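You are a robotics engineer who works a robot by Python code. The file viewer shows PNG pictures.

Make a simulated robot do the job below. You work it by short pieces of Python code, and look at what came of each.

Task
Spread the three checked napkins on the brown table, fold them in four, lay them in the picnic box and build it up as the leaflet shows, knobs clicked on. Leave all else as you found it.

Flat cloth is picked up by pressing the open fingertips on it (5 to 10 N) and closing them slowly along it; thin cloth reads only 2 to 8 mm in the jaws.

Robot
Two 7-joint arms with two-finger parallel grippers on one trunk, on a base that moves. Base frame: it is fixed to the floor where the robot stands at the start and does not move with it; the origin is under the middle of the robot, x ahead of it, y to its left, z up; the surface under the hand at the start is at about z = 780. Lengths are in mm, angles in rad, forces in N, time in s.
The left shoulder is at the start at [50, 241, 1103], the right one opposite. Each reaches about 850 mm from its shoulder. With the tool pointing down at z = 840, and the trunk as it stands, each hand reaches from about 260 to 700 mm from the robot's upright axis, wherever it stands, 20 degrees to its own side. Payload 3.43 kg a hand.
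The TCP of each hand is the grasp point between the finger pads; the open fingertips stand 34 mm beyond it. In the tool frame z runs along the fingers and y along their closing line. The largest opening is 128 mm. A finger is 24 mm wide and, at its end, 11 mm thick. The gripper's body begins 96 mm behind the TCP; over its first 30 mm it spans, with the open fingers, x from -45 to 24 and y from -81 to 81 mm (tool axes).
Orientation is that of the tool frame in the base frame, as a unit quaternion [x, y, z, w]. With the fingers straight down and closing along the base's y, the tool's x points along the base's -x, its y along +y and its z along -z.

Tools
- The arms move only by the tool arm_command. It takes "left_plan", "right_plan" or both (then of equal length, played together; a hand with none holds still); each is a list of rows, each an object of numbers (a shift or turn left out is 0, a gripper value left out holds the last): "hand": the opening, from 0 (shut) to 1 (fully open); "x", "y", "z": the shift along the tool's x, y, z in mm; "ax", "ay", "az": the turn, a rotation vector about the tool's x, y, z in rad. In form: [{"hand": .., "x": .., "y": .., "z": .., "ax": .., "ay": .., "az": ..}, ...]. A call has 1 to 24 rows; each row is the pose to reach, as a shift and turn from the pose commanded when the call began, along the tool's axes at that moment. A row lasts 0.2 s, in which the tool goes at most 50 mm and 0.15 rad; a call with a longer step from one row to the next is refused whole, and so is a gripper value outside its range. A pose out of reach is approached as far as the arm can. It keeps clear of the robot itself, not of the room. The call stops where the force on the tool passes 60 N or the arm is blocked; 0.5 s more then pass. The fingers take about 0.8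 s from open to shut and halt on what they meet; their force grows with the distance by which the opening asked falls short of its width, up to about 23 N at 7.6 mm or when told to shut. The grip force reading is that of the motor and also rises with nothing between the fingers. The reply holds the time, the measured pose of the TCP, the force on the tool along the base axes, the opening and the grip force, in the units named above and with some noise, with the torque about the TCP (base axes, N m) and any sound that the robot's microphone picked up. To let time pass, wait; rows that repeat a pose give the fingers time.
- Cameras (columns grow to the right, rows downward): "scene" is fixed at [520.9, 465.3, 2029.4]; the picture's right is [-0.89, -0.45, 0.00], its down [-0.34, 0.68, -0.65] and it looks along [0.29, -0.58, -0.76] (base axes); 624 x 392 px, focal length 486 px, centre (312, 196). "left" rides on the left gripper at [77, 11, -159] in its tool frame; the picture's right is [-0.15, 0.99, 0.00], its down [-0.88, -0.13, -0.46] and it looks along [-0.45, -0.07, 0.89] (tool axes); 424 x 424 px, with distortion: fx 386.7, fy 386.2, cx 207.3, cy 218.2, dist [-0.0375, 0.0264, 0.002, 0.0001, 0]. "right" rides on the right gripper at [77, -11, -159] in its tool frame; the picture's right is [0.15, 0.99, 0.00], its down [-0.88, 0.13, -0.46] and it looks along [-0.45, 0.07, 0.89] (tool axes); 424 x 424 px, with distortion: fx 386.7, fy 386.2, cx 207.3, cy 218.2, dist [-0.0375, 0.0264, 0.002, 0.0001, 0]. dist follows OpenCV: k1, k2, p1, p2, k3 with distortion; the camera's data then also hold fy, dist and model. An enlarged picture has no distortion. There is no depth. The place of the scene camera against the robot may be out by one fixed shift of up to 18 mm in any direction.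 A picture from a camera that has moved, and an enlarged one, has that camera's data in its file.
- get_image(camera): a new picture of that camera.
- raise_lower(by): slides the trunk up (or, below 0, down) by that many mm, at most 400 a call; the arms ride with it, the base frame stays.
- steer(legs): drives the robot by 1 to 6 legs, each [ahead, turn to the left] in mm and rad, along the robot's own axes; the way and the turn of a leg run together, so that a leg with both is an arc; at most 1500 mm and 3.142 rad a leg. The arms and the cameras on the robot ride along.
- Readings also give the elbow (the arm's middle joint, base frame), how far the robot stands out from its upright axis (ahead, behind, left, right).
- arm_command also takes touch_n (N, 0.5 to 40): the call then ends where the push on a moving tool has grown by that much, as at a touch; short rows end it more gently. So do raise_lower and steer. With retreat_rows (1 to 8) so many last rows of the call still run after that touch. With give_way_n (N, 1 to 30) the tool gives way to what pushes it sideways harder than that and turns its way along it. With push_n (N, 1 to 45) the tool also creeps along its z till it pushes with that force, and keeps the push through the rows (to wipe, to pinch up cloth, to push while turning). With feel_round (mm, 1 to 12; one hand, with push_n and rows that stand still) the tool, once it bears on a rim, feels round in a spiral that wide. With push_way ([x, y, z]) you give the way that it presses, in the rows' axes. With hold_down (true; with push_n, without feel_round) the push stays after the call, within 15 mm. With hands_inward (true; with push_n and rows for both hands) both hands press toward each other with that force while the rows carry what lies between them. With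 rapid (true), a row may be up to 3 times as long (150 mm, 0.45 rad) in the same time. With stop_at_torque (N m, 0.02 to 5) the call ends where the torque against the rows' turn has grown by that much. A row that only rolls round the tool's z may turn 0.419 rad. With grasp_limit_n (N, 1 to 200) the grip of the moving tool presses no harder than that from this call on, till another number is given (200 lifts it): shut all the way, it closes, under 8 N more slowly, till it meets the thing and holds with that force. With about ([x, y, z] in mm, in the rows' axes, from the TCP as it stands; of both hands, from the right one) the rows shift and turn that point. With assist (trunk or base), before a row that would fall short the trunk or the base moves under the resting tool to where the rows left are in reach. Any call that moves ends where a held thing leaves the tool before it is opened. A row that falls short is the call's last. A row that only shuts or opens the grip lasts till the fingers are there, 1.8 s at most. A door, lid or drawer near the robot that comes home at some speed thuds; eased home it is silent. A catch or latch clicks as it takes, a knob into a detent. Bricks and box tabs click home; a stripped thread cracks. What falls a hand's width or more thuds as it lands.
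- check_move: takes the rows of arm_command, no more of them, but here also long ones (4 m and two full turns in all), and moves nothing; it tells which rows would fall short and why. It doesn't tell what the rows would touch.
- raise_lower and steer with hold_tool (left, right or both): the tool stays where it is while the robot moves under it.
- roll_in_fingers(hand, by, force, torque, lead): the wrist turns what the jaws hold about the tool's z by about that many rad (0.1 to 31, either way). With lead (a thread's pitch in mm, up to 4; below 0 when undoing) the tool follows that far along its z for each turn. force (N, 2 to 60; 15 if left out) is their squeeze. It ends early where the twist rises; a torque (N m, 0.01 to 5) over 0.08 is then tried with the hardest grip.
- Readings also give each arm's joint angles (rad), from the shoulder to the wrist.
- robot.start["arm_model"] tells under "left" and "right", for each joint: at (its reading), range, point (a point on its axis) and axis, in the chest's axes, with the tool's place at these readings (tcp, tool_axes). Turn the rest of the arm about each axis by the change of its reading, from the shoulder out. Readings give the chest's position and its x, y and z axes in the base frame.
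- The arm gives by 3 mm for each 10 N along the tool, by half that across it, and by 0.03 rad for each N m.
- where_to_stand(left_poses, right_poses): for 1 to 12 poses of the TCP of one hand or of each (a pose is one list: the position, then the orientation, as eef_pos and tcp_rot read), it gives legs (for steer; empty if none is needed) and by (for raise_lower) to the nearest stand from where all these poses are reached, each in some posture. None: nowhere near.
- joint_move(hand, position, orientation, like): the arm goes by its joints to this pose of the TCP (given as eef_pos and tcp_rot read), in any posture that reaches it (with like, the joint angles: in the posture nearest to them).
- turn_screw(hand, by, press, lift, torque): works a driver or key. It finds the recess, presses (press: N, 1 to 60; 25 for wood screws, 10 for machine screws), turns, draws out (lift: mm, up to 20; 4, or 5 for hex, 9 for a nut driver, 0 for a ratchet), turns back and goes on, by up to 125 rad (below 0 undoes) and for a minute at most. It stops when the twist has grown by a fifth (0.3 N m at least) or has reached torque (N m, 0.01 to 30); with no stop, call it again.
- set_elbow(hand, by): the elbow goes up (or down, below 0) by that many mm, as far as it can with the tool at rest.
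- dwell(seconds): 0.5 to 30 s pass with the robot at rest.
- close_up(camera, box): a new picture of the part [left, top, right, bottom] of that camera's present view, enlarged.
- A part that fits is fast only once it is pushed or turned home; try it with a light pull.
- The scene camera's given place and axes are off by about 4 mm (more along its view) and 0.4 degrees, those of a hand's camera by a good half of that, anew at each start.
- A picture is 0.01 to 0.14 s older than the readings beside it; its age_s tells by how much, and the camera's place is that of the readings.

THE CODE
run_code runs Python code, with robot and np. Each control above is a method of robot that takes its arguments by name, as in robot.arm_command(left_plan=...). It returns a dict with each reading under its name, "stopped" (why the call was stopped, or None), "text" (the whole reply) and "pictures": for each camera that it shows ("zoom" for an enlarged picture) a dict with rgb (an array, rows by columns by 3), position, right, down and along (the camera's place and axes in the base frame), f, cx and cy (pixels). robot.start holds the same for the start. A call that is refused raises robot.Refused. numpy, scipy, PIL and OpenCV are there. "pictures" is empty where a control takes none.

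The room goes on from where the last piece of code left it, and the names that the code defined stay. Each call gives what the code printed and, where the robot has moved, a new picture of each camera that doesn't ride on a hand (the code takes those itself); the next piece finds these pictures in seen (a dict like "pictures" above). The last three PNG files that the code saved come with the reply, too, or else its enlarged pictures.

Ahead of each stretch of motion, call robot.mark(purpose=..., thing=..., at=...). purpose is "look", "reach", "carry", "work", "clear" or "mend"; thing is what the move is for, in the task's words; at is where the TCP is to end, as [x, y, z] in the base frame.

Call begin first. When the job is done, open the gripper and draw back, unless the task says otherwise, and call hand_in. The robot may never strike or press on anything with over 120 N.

Request:
begin()

```text
The code runs in /workdir/runs/start0.
time: 0.0
left_eef_pos: [524.0, 79.5, 933.3]
left_tcp_rot: [-0.003, 1.0, 0.002, -0.001]
left_wrist_force: [0.0, 0.0, 0.0]
left_ft_torque: [0.0, 0.0, 0.0]
left_finger_gap: 128.0
left_grasp_force: 0.1
left_joint angles: [1.655, 0.321, -1.485, 1.325, 1.62, -1.702, 1.016]
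left_elbow: [349.0, 320.0, 1130.0]
right_eef_pos: [448.5, -413.3, 1029.1]
right_tcp_rot: [0.001, 1.0, 0.0, 0.0]
right_wrist_force: [0.0, 0.0, 0.0]
right_ft_torque: [0.0, 0.0, 0.0]
right_finger_gap: 128.0
right_grasp_force: 0.1
right_joint angles: [2.157, 1.131, -1.843, 1.553, -1.328, 1.836, -2.719]
right_elbow: [177.0, -513.0, 1182.0]
trunk travel left (down, up): [-275.0, 126.0]
robot x, y, heading: [-1.0, 1.0, 0.0]
stands out: [570.0, 280.0, 380.0, 580.0]
chest position: [-0.0, -0.0, 1103.4]
chest axes: [[1.0, 0.0, 0.0], [0.0, 1.0, 0.0], [0.0, 0.0, 1.0]]
at 0 s; pictures: scene
```

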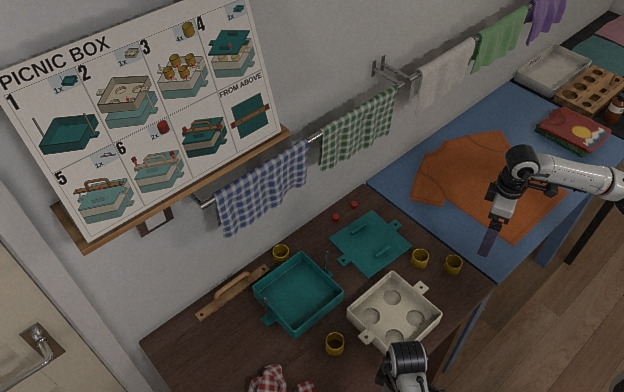

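```python
import os, json
from PIL import Image
print(robot.start.keys())
print({k:(v if k!='rgb' else v.shape) for k,v in robot.start['pictures']['scene'].items()})
print(robot.start['arm_model'])
def save(p,name,scale=1):
    im=Image.fromarray(np.asarray(p['rgb']).astype(np.uint8))
    if scale!=1: im=im.resize((int(im.width*scale),int(im.height*scale)),Image.LANCZOS)
    im.save(name)
z=robot.close_up(camera='scene',box=[0,0,300,250])
print(z['pictures'].keys(), z['pictures']['zoom']['rgb'].shape)
save(z['pictures']['zoom'],'leaf.png')
L=robot.get_image(camera='left'); save(L['pictures']['left'],'L.png',2)
R=robot.get_image(camera='right'); save(R['pictures']['right'],'R.png',2)
```

```text
dict_keys(['stopped', 'text', 'time', 'left_eef_pos', 'left_tcp_rot', 'left_wrist_force', 'left_ft_torque', 'left_finger_gap', 'left_grasp_force', 'left_joint angles', 'left_elbow', 'right_eef_pos', 'right_tcp_rot', 'right_wrist_force', 'right_ft_torque', 'right_finger_gap', 'right_grasp_force', 'right_joint angles', 'right_elbow', 'trunk travel left (down, up)', 'robot x, y, heading', 'stands out', 'chest position', 'chest axes', 'pictures', 'arm_model'])
{'position': array([ 520.9,  465.3, 2029.4]), 'right': array([-0.8916, -0.4529,  0.    ]), 'down': array([-0.3436,  0.6766, -0.6513]), 'along': array([ 0.2949, -0.5807, -0.7588]), 'f': 486.1, 'cx': 312.0, 'cy': 196.0, 'age_s': 0.078, 'rgb': (392, 624, 3)}
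{'left': {'at': [1.65457, 0.32079, -1.48615, 1.32488, 1.62019, -1.70152, 1.01648], 'range': [[-1.15192, 2.96706], [-0.40143, 2.56563], [-2.56563, 2.56563], [0.03491, 2.51327], [-2.86234, 2.86234], [-2.00713, 2.00713], [-3.00197, 3.00197]], 'point': [[50.0, 176.8, 0.0], [50.0, 241.2, 0.0], [137.9, 270.5, 7.4], [349.3, 320.0, 26.8], [416.7, 250.0, 40.0], [524.2, 78.6, 65.8], [524.2, 78.8, 10.8]], 'axis': [[0.0, -1.0, 0.0], [-0.0837, 0.0, 0.9965], [-0.9456, -0.3154, -0.0794], [0.11, -0.0803, -0.9907], [-0.527, 0.8403, -0.1266], [-0.8471, -0.5314, -0.0011], [0.0011, -0.0037, 1.0]], 'slides': [False, False, False, False, False, False, False], 'tcp': [524.0, 79.5, -170.2], 'tool_axes': [[-1.0, -0.006, 0.001], [-0.006, 1.0, 0.0037], [-0.0011, 0.0037, -1.0]]}, 'right': {'at': [2.15723, 1.13097, -1.84272, 1.55369, -1.32907, 1.83591, -2.7194], 'range': [[-1.15192, 2.96706], [-0.40143, 2.56563], [-2.56563, 2.56563], [0.03491, 2.51327], [-2.86234, 2.86234], [-2.00713, 2.00713], [-3.00197, 3.00197]], 'point': [[50.0, -176.7, 0.0], [50.0, -241.1, 0.0], [83.0, -325.3, 21.9], [177.4, -513.4, 78.2], [268.7, -493.8, 108.1], [448.4, -413.3, 161.6], [448.4, -413.3, 106.6]], 'axis': [[0.0, -1.0, 0.0], [0.5534, 0.0, -0.8329], [0.3546, -0.9048, 0.2356], [-0.3307, 0.1144, 0.9368], [0.8805, 0.3946, 0.2626], [-0.4089, 0.9126, -0.0002], [0.0007, 0.0001, -1.0]], 'slides': [False, False, False, False, False, False, False], 'tcp': [448.5, -413.3, -74.4], 'tool_axes': [[-1.0, 0.0009, -0.0007], [0.0009, 1.0, 0.0001], [0.0007, 0.0001, -1.0]]}}
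dict_keys(['zoom']) (392, 624, 3)
at 0 s; pictures: leaf.png, L.png, R.png
```

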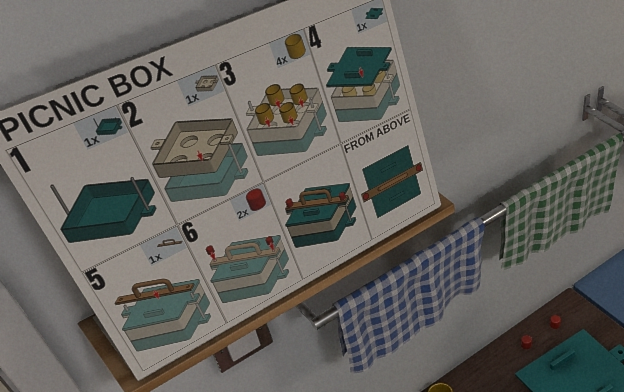

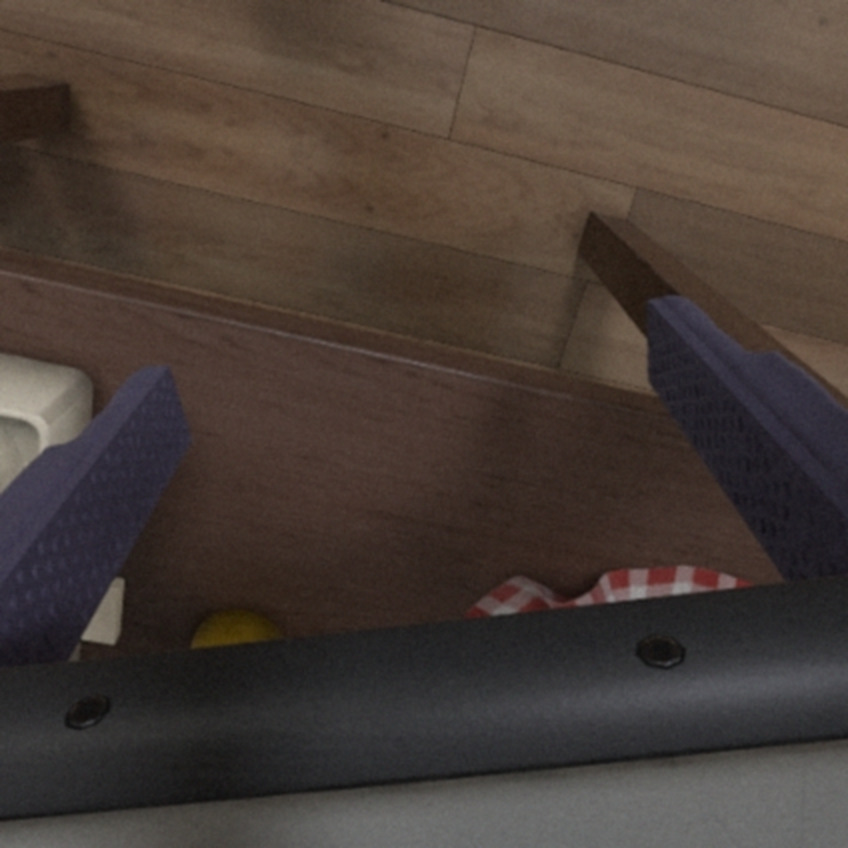

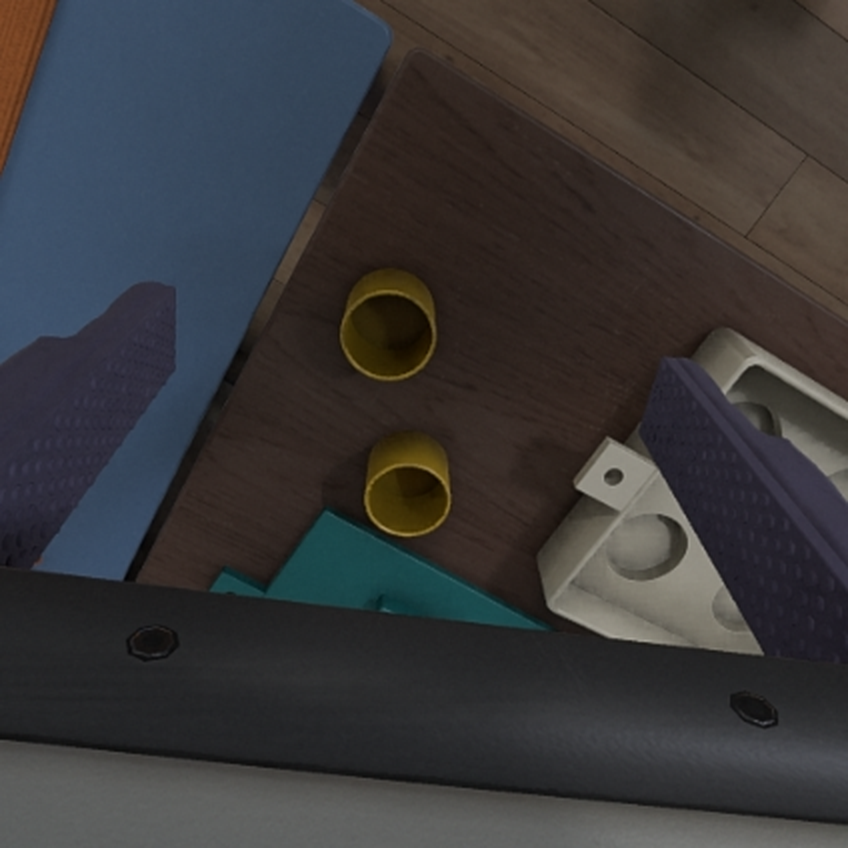

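```python
def zoom(cam,box,name,scale=1.5):
    z=robot.close_up(camera=cam,box=box)['pictures']['zoom']
    save(z,name,scale); return z
z=zoom('scene',[0,55,165,175],'a.png',2)
z=zoom('scene',[130,0,285,110],'b.png',2)
z=zoom('scene',[45,130,200,245],'c.png',2)
```

```text
at 0 s; pictures: a.png, b.png, c.png
```

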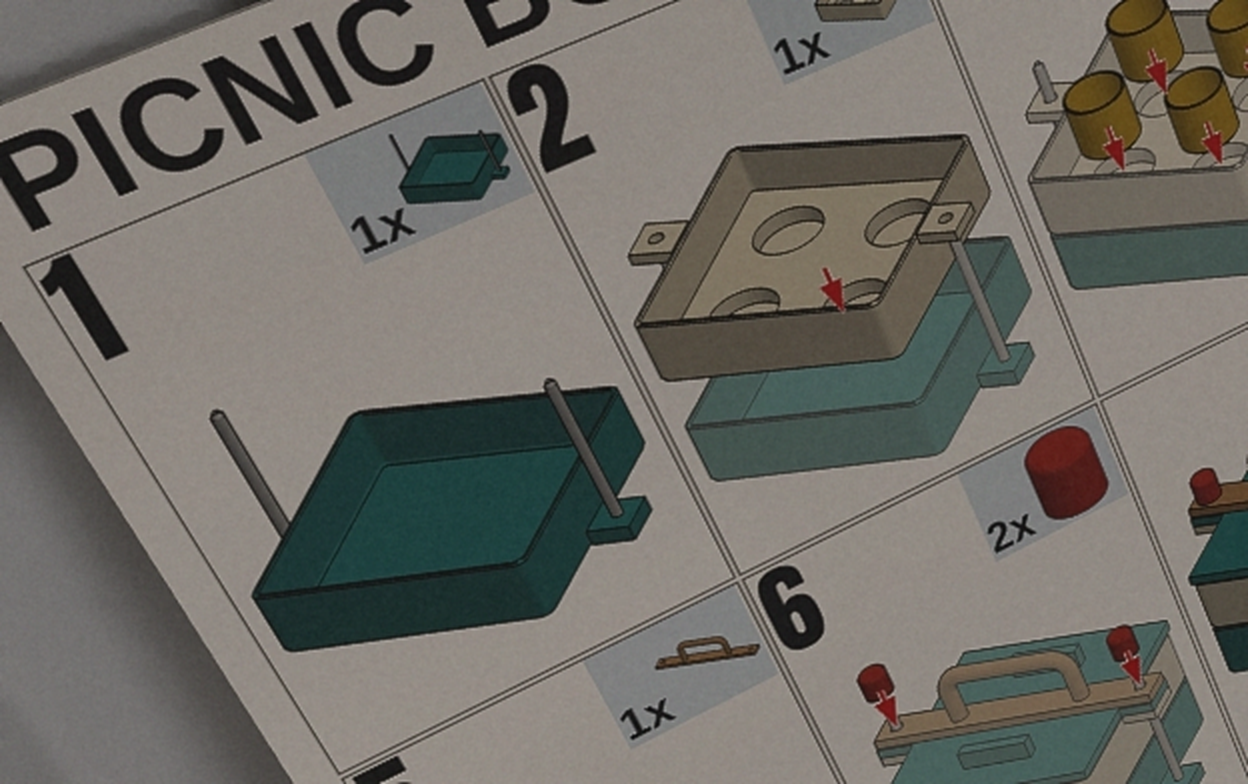

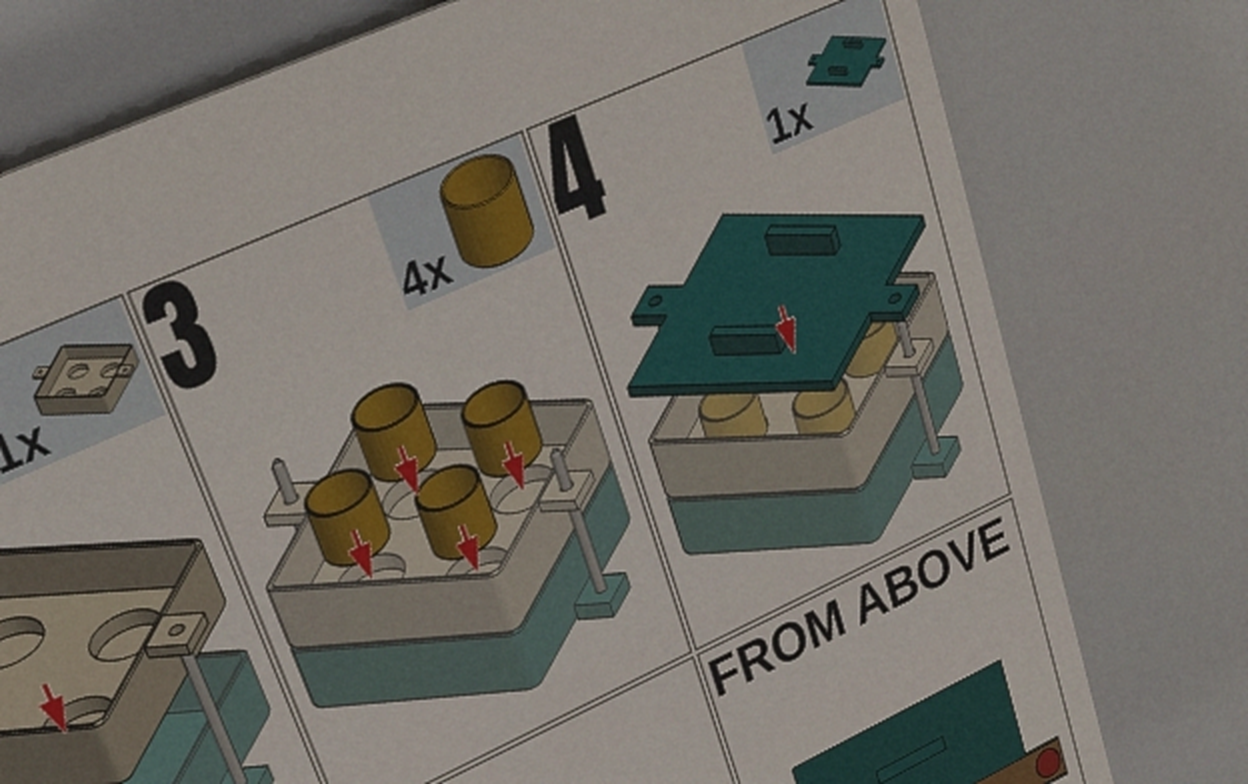

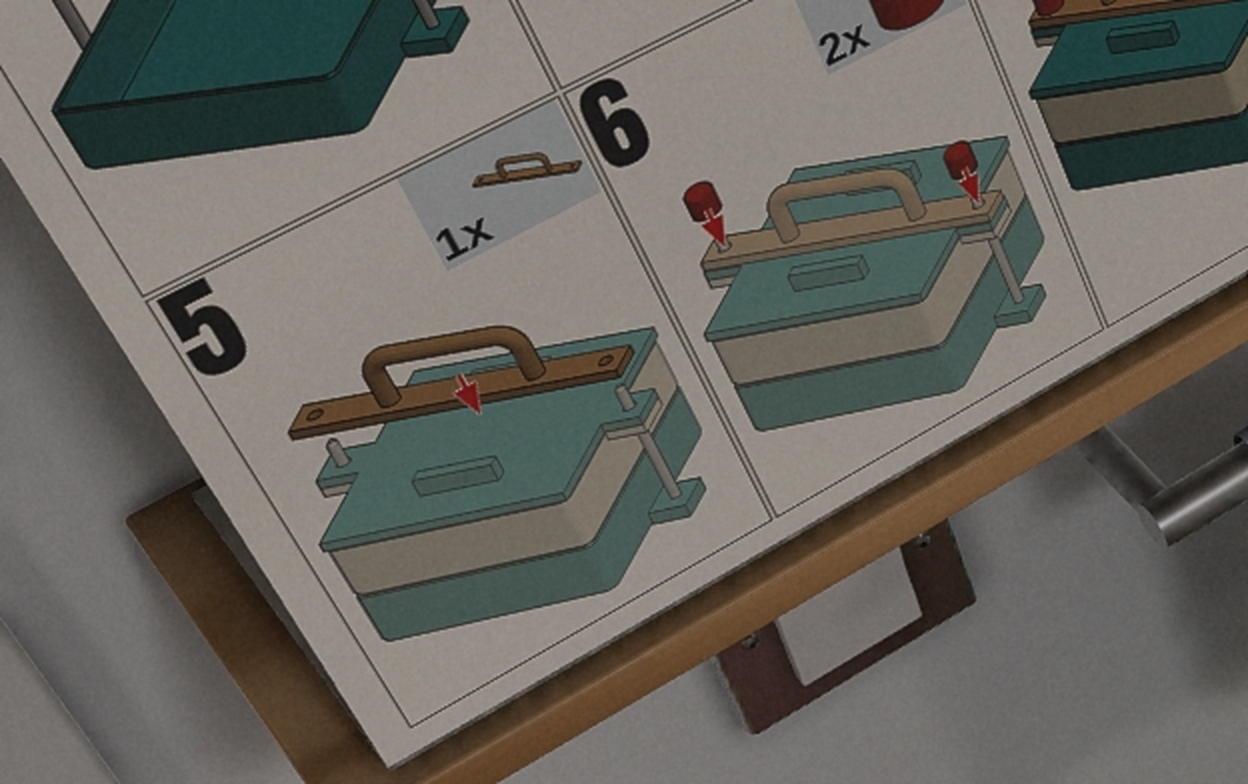

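```python
z=zoom('scene',[160,75,290,175],'a.png',2)
z1=zoom('scene',[185,230,360,350],'b.png',2)
z2=zoom('scene',[310,190,485,360],'c.png',2)
```

```text
at 0 s; pictures: a.png, b.png, c.png
```

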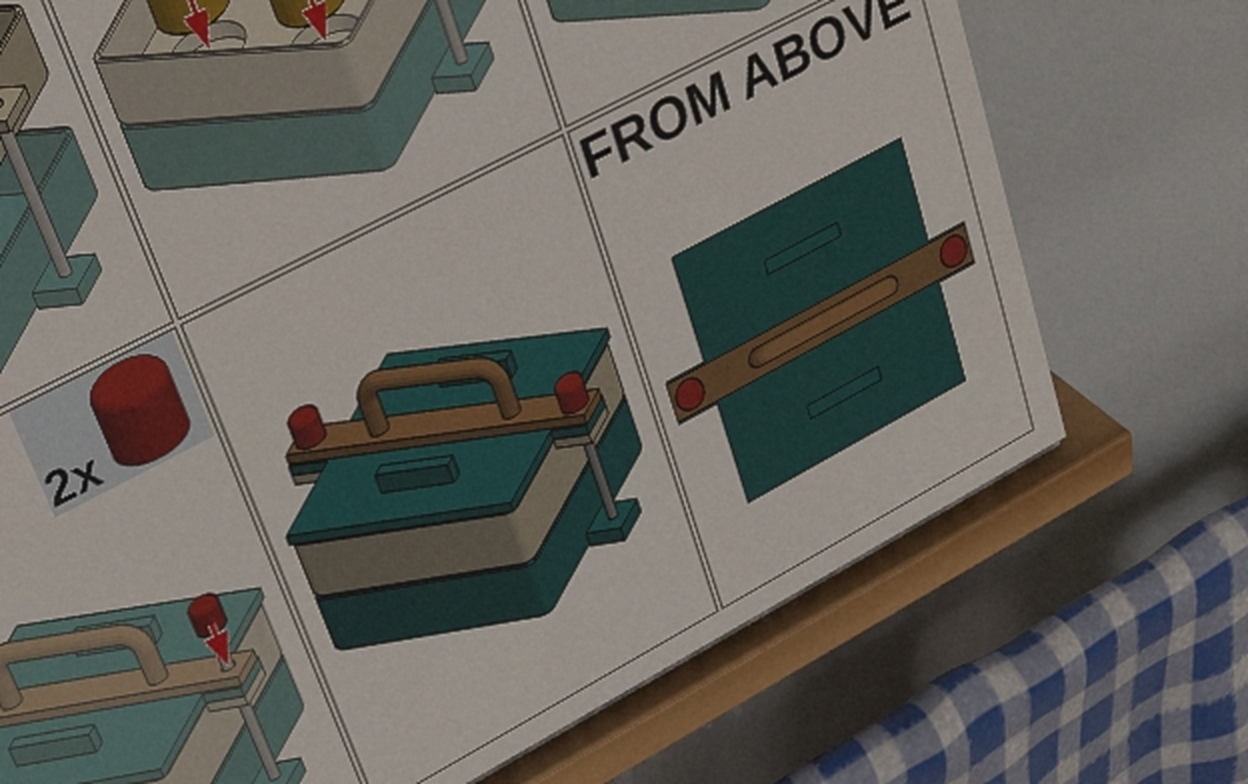

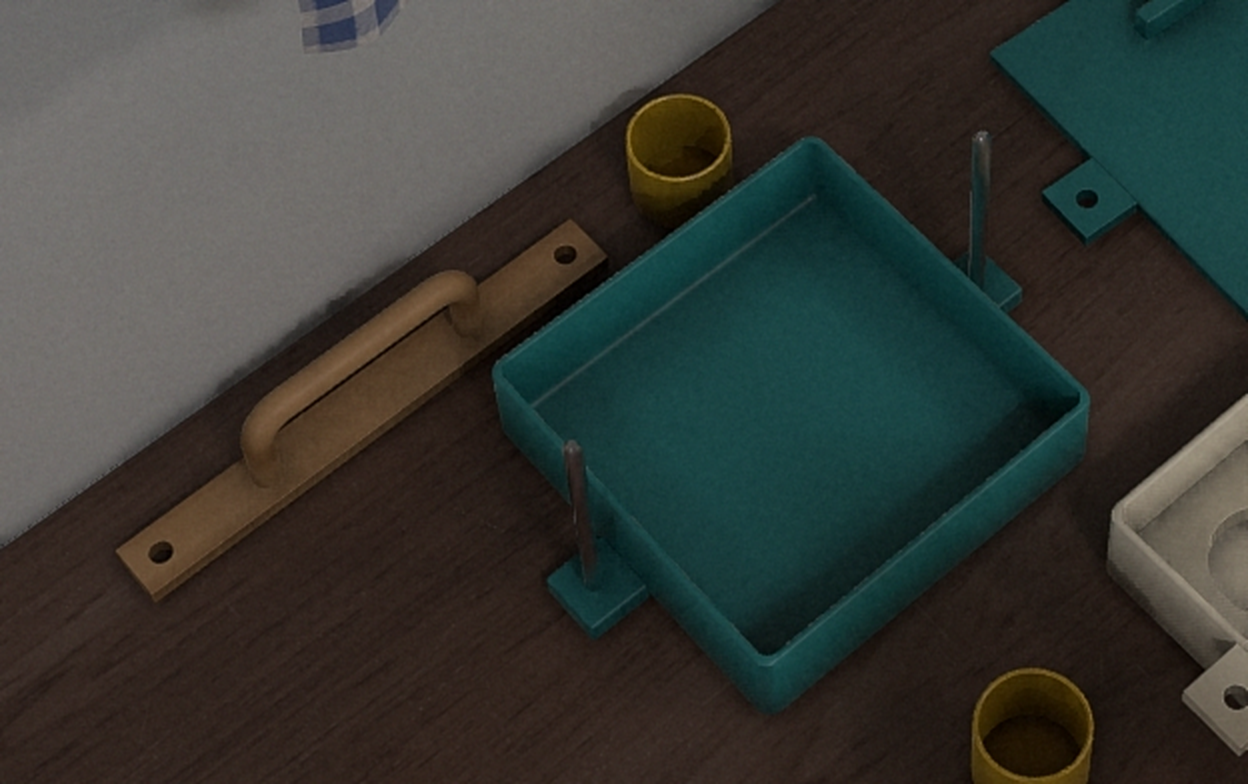

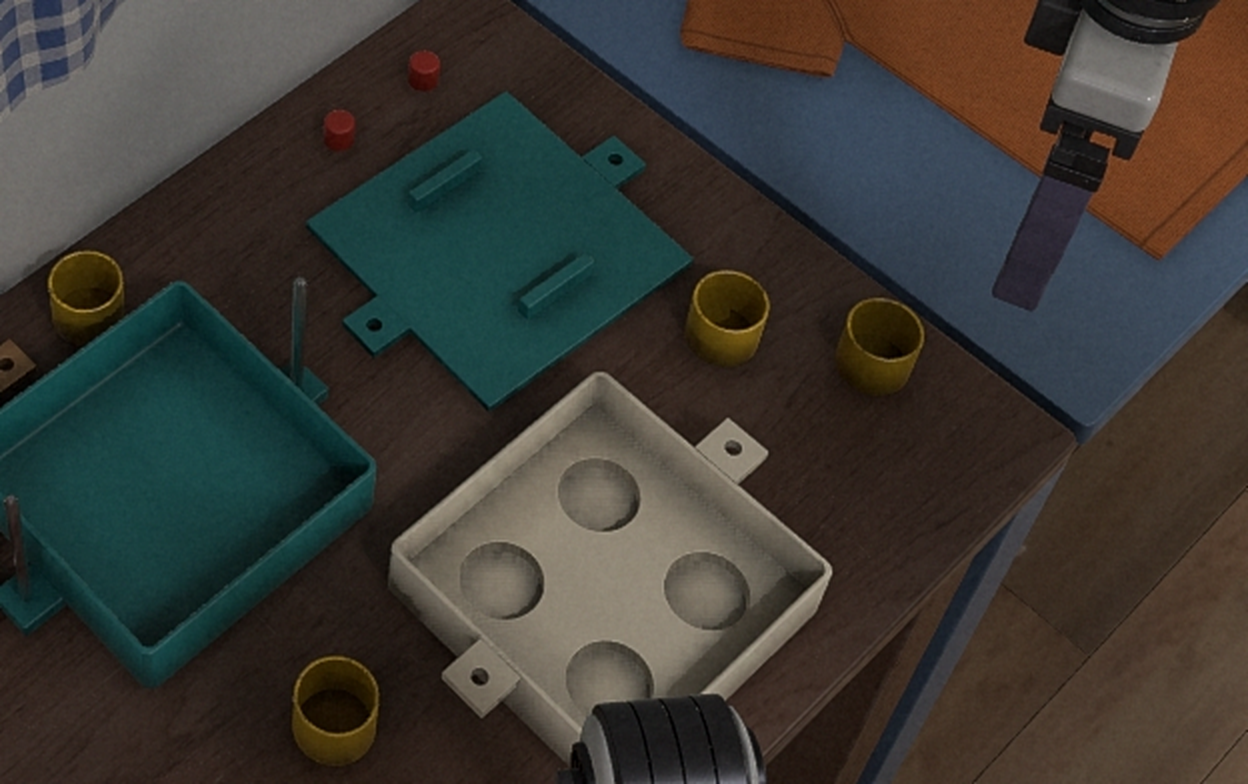

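```python
import cv2
from scipy.spatial.transform import Rotation as Rot
from PIL import ImageDraw
def ray(p,u,v):
    if 'dist' in p and p['dist'] is not None and np.any(p['dist']):
        K=np.array([[p['f'],0,p['cx']],[0,p.get('fy',p['f']),p['cy']],[0,0,1.]])
        xy=cv2.undistortPoints(np.array([[[u,v]]],float),K,np.array(p['dist'],float))[0,0]
        x,y=xy
    else:
        x=(u-p['cx'])/p['f']; y=(v-p['cy'])/p.get('fy',p['f'])
    d=np.array(p['along'])+x*np.array(p['right'])+y*np.array(p['down'])
    return np.array(p['position'],float),d/np.linalg.norm(d)
def onz(p,u,v,z):
    o,d=ray(p,u,v); return o+d*(z-o[2])/d[2]
def proj(p,P):
    P=np.asarray(P,float); q=P-np.array(p['position'])
    zz=q@np.array(p['along']); x=q@np.array(p['right'])/zz; y=q@np.array(p['down'])/zz
    if 'dist' in p and p['dist'] is not None:
        k1,k2,p1,p2,k3=p['dist']; r2=x*x+y*y; rad=1+k1*r2+k2*r2*r2+k3*r2**3
        x,y=x*rad+2*p1*x*y+p2*(r2+2*x*x), y*rad+p1*(r2+2*y*y)+2*p2*x*y
    return np.stack([p['cx']+p['f']*x,p['cy']+p.get('fy',p['f'])*y],-1)
def topdown(p,x0,x1,y0,y1,z,s=1.0,name=None,grid=100):
    # up = +x, left = +y
    xs=np.arange(x1,x0,-1/s); ys=np.arange(y1,y0,-1/s)
    X,Y=np.meshgrid(xs,ys,indexing='ij')
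    P=np.stack([X,Y,np.full_like(X,z)],-1)
    uv=proj(p,P).astype(np.float32)
    img=cv2.remap(np.asarray(p['rgb']).astype(np.uint8),uv[...,0],uv[...,1],cv2.INTER_CUBIC)
    im=Image.fromarray(img); d=ImageDraw.Draw(im)
    if grid:
        for gx in range(int(np.ceil(x0/grid))*grid,int(x1),grid):
            d.line([(0,(x1-gx)*s),(im.width,(x1-gx)*s)],fill=(255,255,0),width=1); d.text((2,(x1-gx)*s),str(gx),fill=(255,255,255))
        for gy in range(int(np.ceil(y0/grid))*grid,int(y1),grid):
            d.line([((y1-gy)*s,0),((y1-gy)*s,im.height)],fill=(255,255,0),width=1); d.text(((y1-gy)*s+2,2),str(gy),fill=(255,255,255))
    if name: im.save(name)
    return im
S0=robot.get_image(camera='scene')['pictures']['scene']
topdown(S0,0,1400,-900,600,780,0.8,'a.png')
print({k:v for k,v in L['pictures']['left'].items() if k!='rgb'})
print({k:v for k,v in z1.items() if k!='rgb'})
z3=zoom('scene',[130,290,440,392],'b.png',2)
z4=zoom('scene',[180,60,430,250],'c.png',2)
```

```text
{'position': array([ 447.7,   90.1, 1092.9]), 'right': array([0.1404, 0.9901, 0.0036]), 'down': array([ 0.882 , -0.1268,  0.4539]), 'along': array([ 0.45  , -0.0605, -0.891 ]), 'f': 386.7, 'cx': 207.3, 'cy': 218.2, 'fy': 386.2, 'dist': array([-0.0375,  0.0264,  0.002 ,  0.0001,  0.    ]), 'model': 'radial', 'age_s': 0.096}
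{'position': array([ 520.9,  465.3, 2029.4]), 'right': array([-0.8916, -0.4529,  0.    ]), 'down': array([-0.3436,  0.6766, -0.6513]), 'along': array([ 0.2949, -0.5807, -0.7588]), 'f': 1587.9, 'cx': 441.0, 'cy': -111.1, 'age_s': 0.078}
at 0 s; pictures: a.png, b.png, c.png
```

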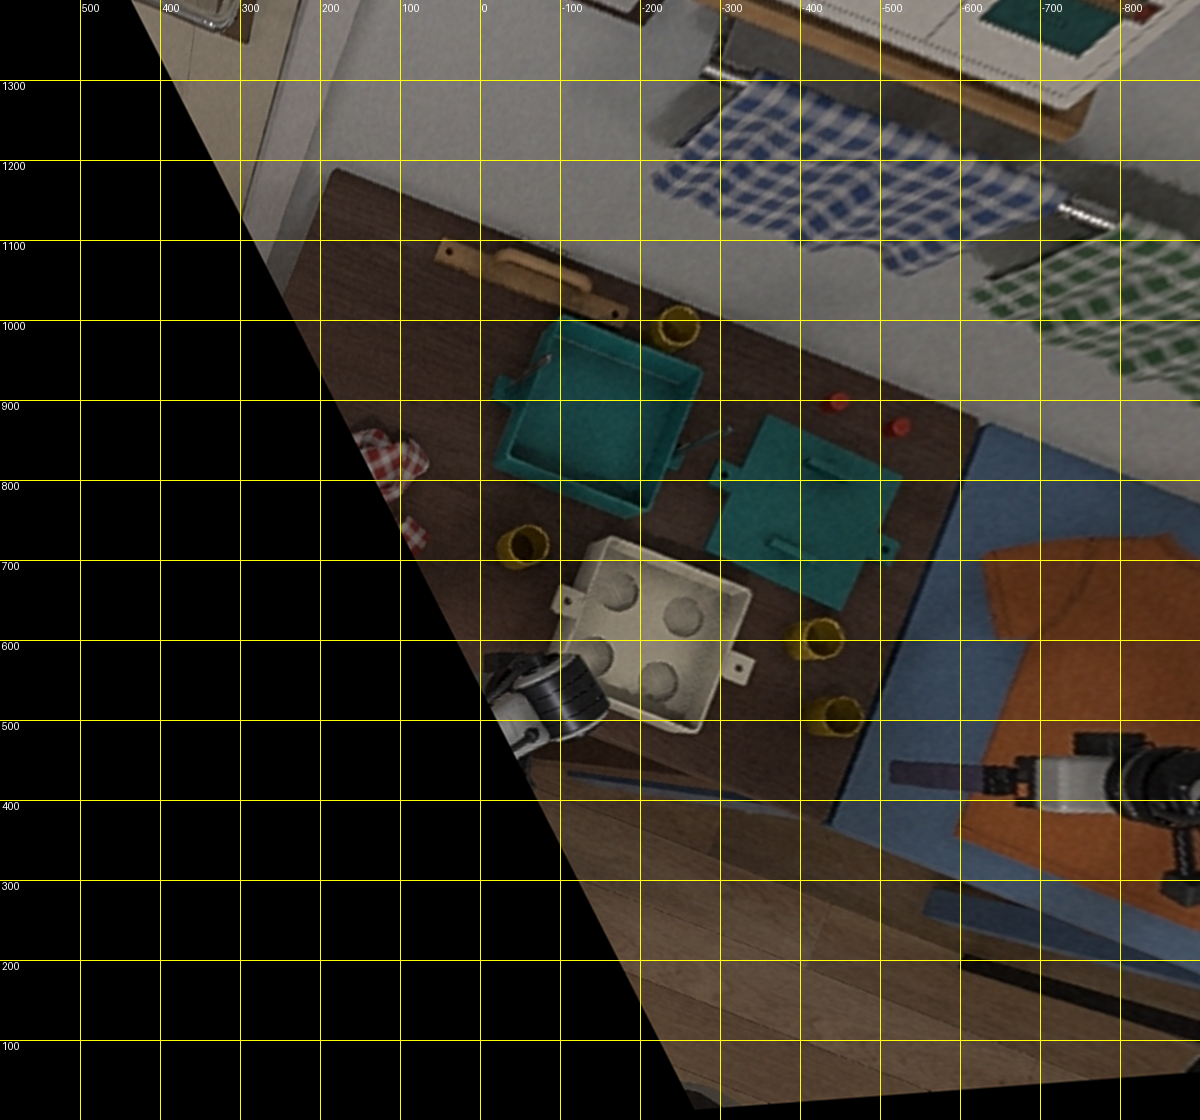

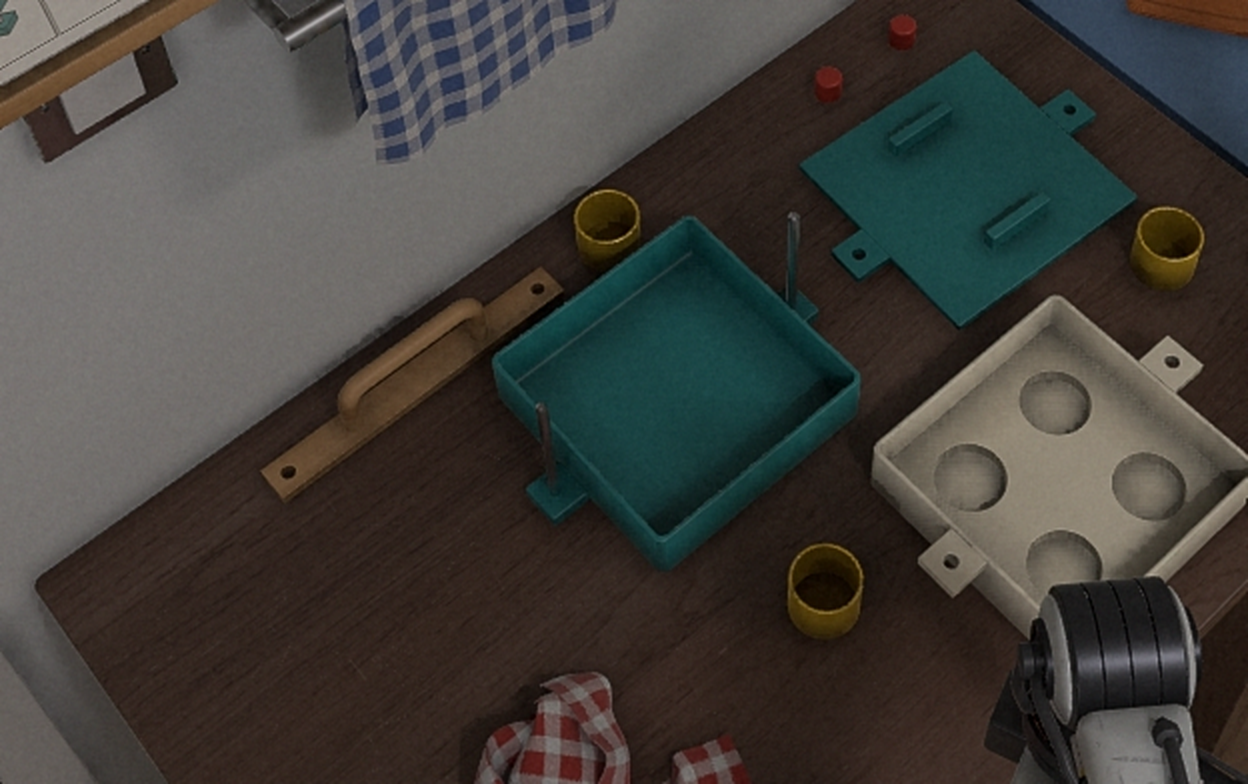

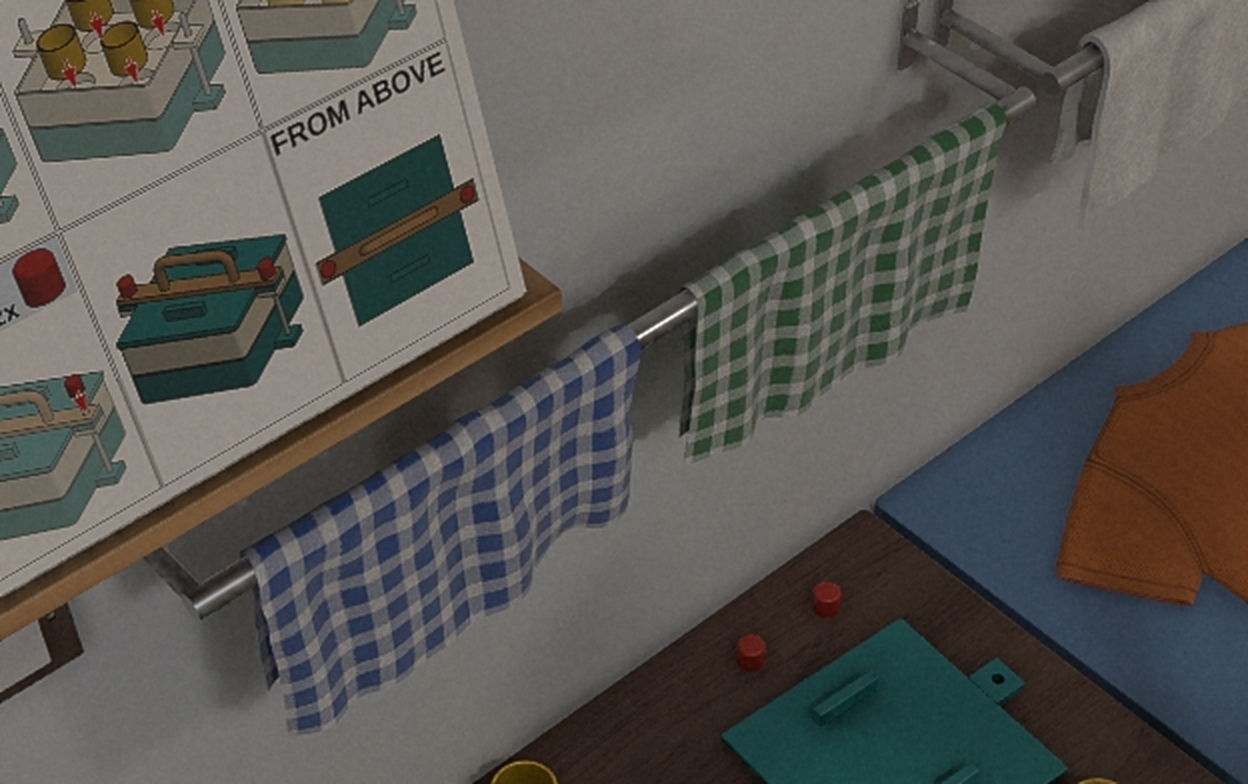

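```python
PL0=L['pictures']['left']; PR0=R['pictures']['right']
topdown(PL0,300,900,-200,550,780,1.4,'a.png')
topdown(PR0,300,800,-600,-50,780,2,'b.png',50)
zs=zoom('scene',[370,235,510,345],'c.png',2)
topdown(zs,300,800,-600,-50,780,2,'c.png',50)
```

```text
at 0 s; pictures: a.png, b.png, c.png
```

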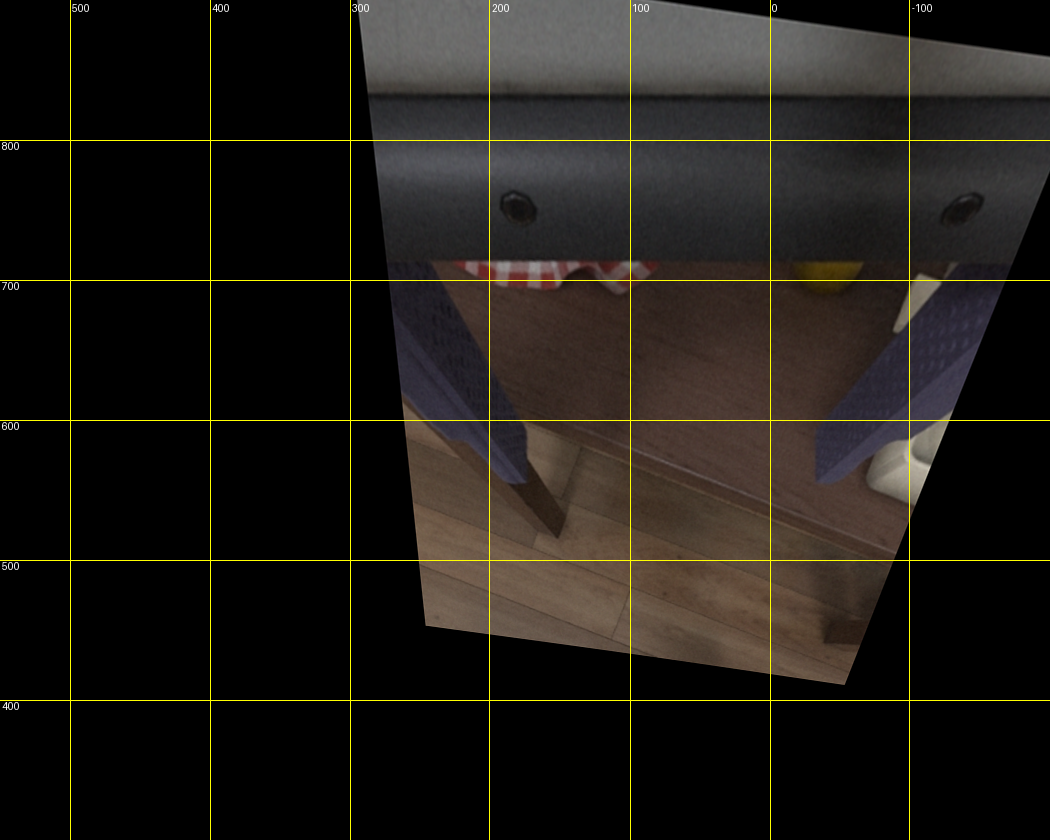

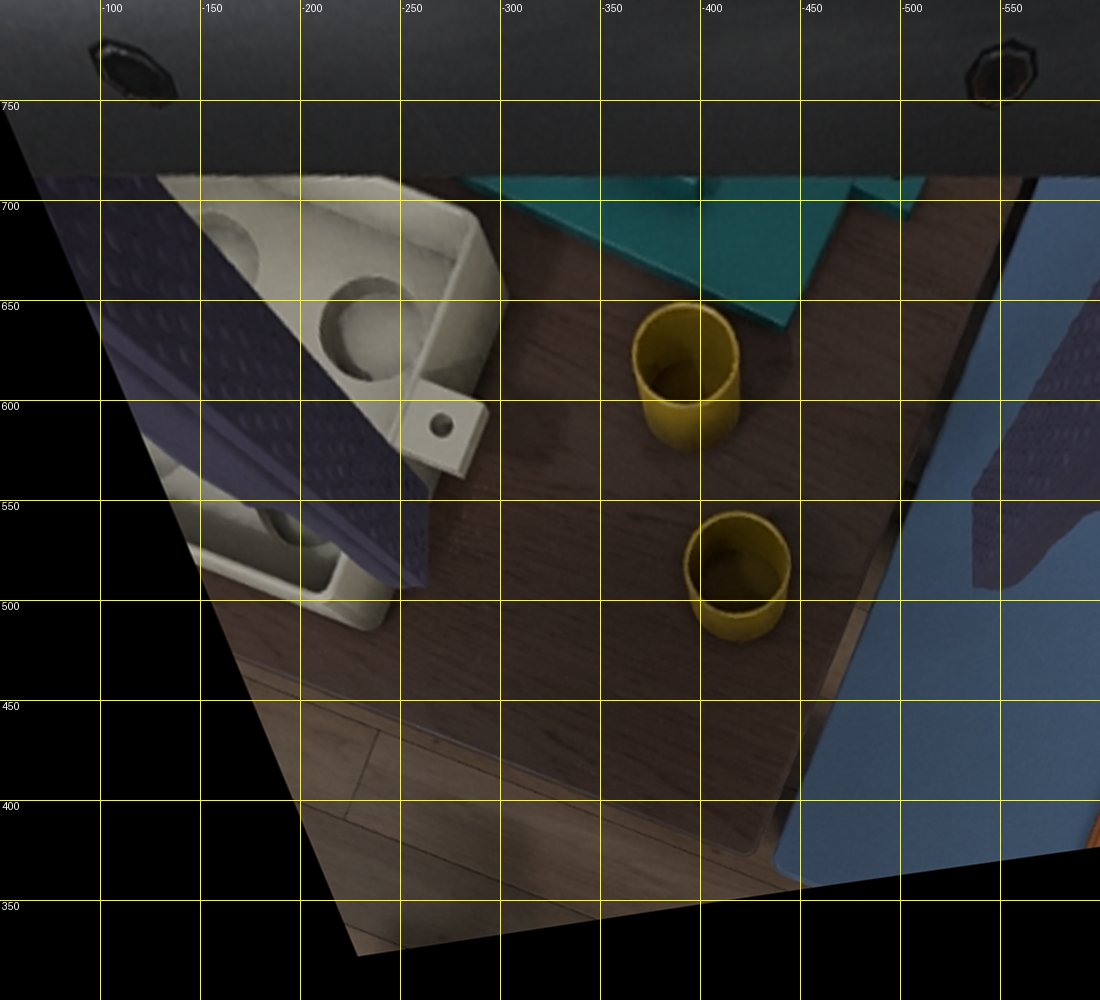

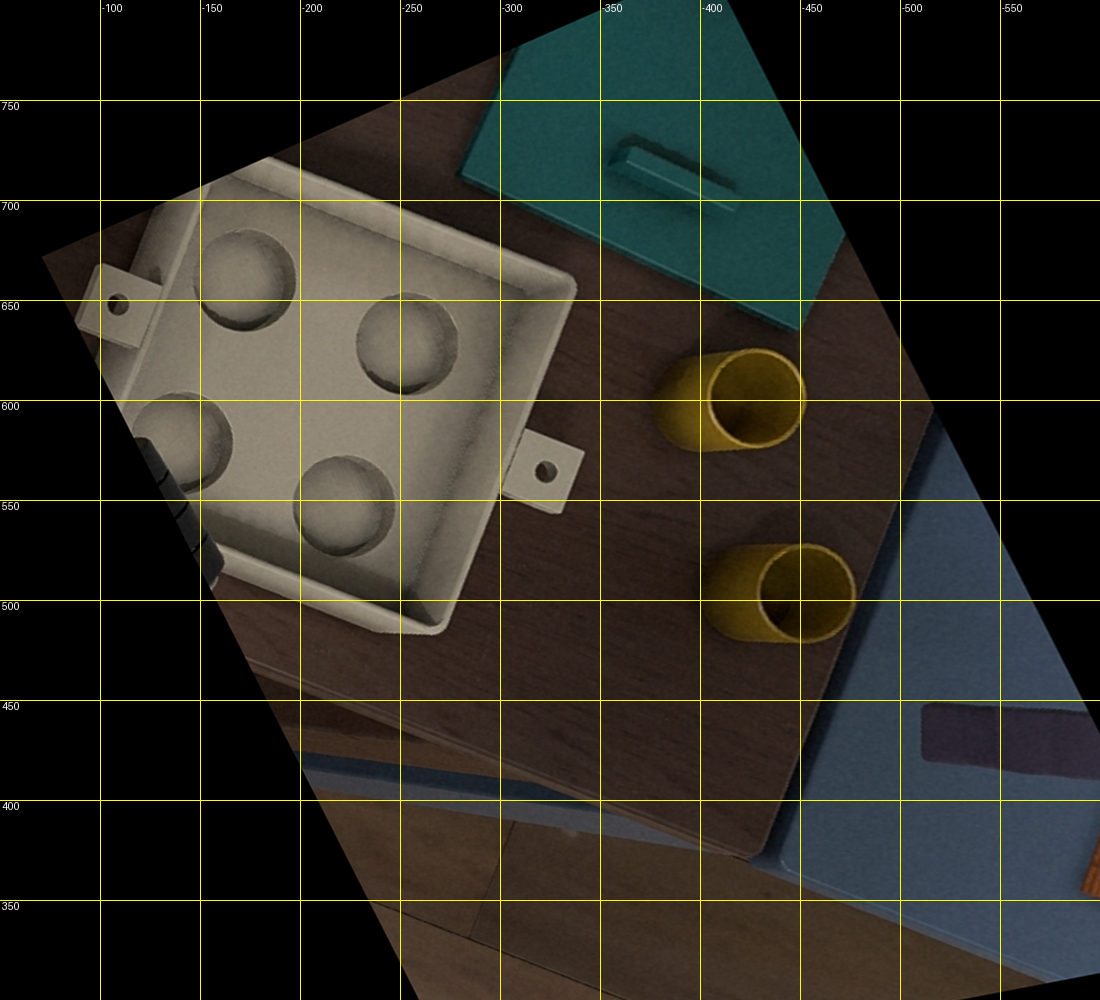

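```python
TH=np.radians(-21.0)
U=np.array([np.cos(TH),np.sin(TH),0]); V=np.array([-np.sin(TH),np.cos(TH),0]); Z=np.array([0,0,1.])
O=np.array([370.,-430,0])
def W(u,v,z): return O+u*U+v*V+z*Z
def T(P): P=np.asarray(P,float)-O; return np.array([P@U,P@V,P[2]])
def tdown(p,u0,u1,v0,v1,z,s=1.0,name=None,grid=100,gain=1.3):
    us=u1-(np.arange(int((u1-u0)*s)))/s; vs=v1-(np.arange(int((v1-v0)*s)))/s
    A,B=np.meshgrid(us,vs,indexing='ij')
    P=O+A[...,None]*U+B[...,None]*V+z*Z
    uv=proj(p,P).astype(np.float32)
    q=(P-np.array(p['position']))
    cosang=(q@np.array(p['along']))/np.linalg.norm(q,axis=-1)
    uv[cosang<0.6]=-100
    img=cv2.remap(np.asarray(p['rgb']).astype(np.uint8),uv[...,0],uv[...,1],cv2.INTER_CUBIC)
    img=np.clip(img*float(gain),0,255).astype(np.uint8)
    im=Image.fromarray(img); d=ImageDraw.Draw(im,'RGBA')
    if grid:
        for gx in range(int(np.ceil(u0/grid))*grid,int(u1),grid):
            d.line([(0,(u1-gx)*s),(im.width,(u1-gx)*s)],fill=(255,255,0,110),width=1); d.text((2,(u1-gx)*s),str(gx),fill=(255,255,255))
        for gy in range(int(np.ceil(v0/grid))*grid,int(v1),grid):
            d.line([((v1-gy)*s,0),((v1-gy)*s,im.height)],fill=(255,255,0,110),width=1); d.text(((v1-gy)*s+2,2),str(gy),fill=(255,255,255))
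    if name: im.save(name)
    return im
zs=robot.close_up(camera='scene',box=[120,170,510,392])['pictures']['zoom']
tdown(zs,-50,620,-50,950,780,1.2,'a.png')
zr1=zoom('scene',[160,170,260,250],'b.png',2)
zr2=zoom('scene',[350,40,450,120],'c.png',2)
```

```text
at 0 s; pictures: a.png, b.png, c.png
```

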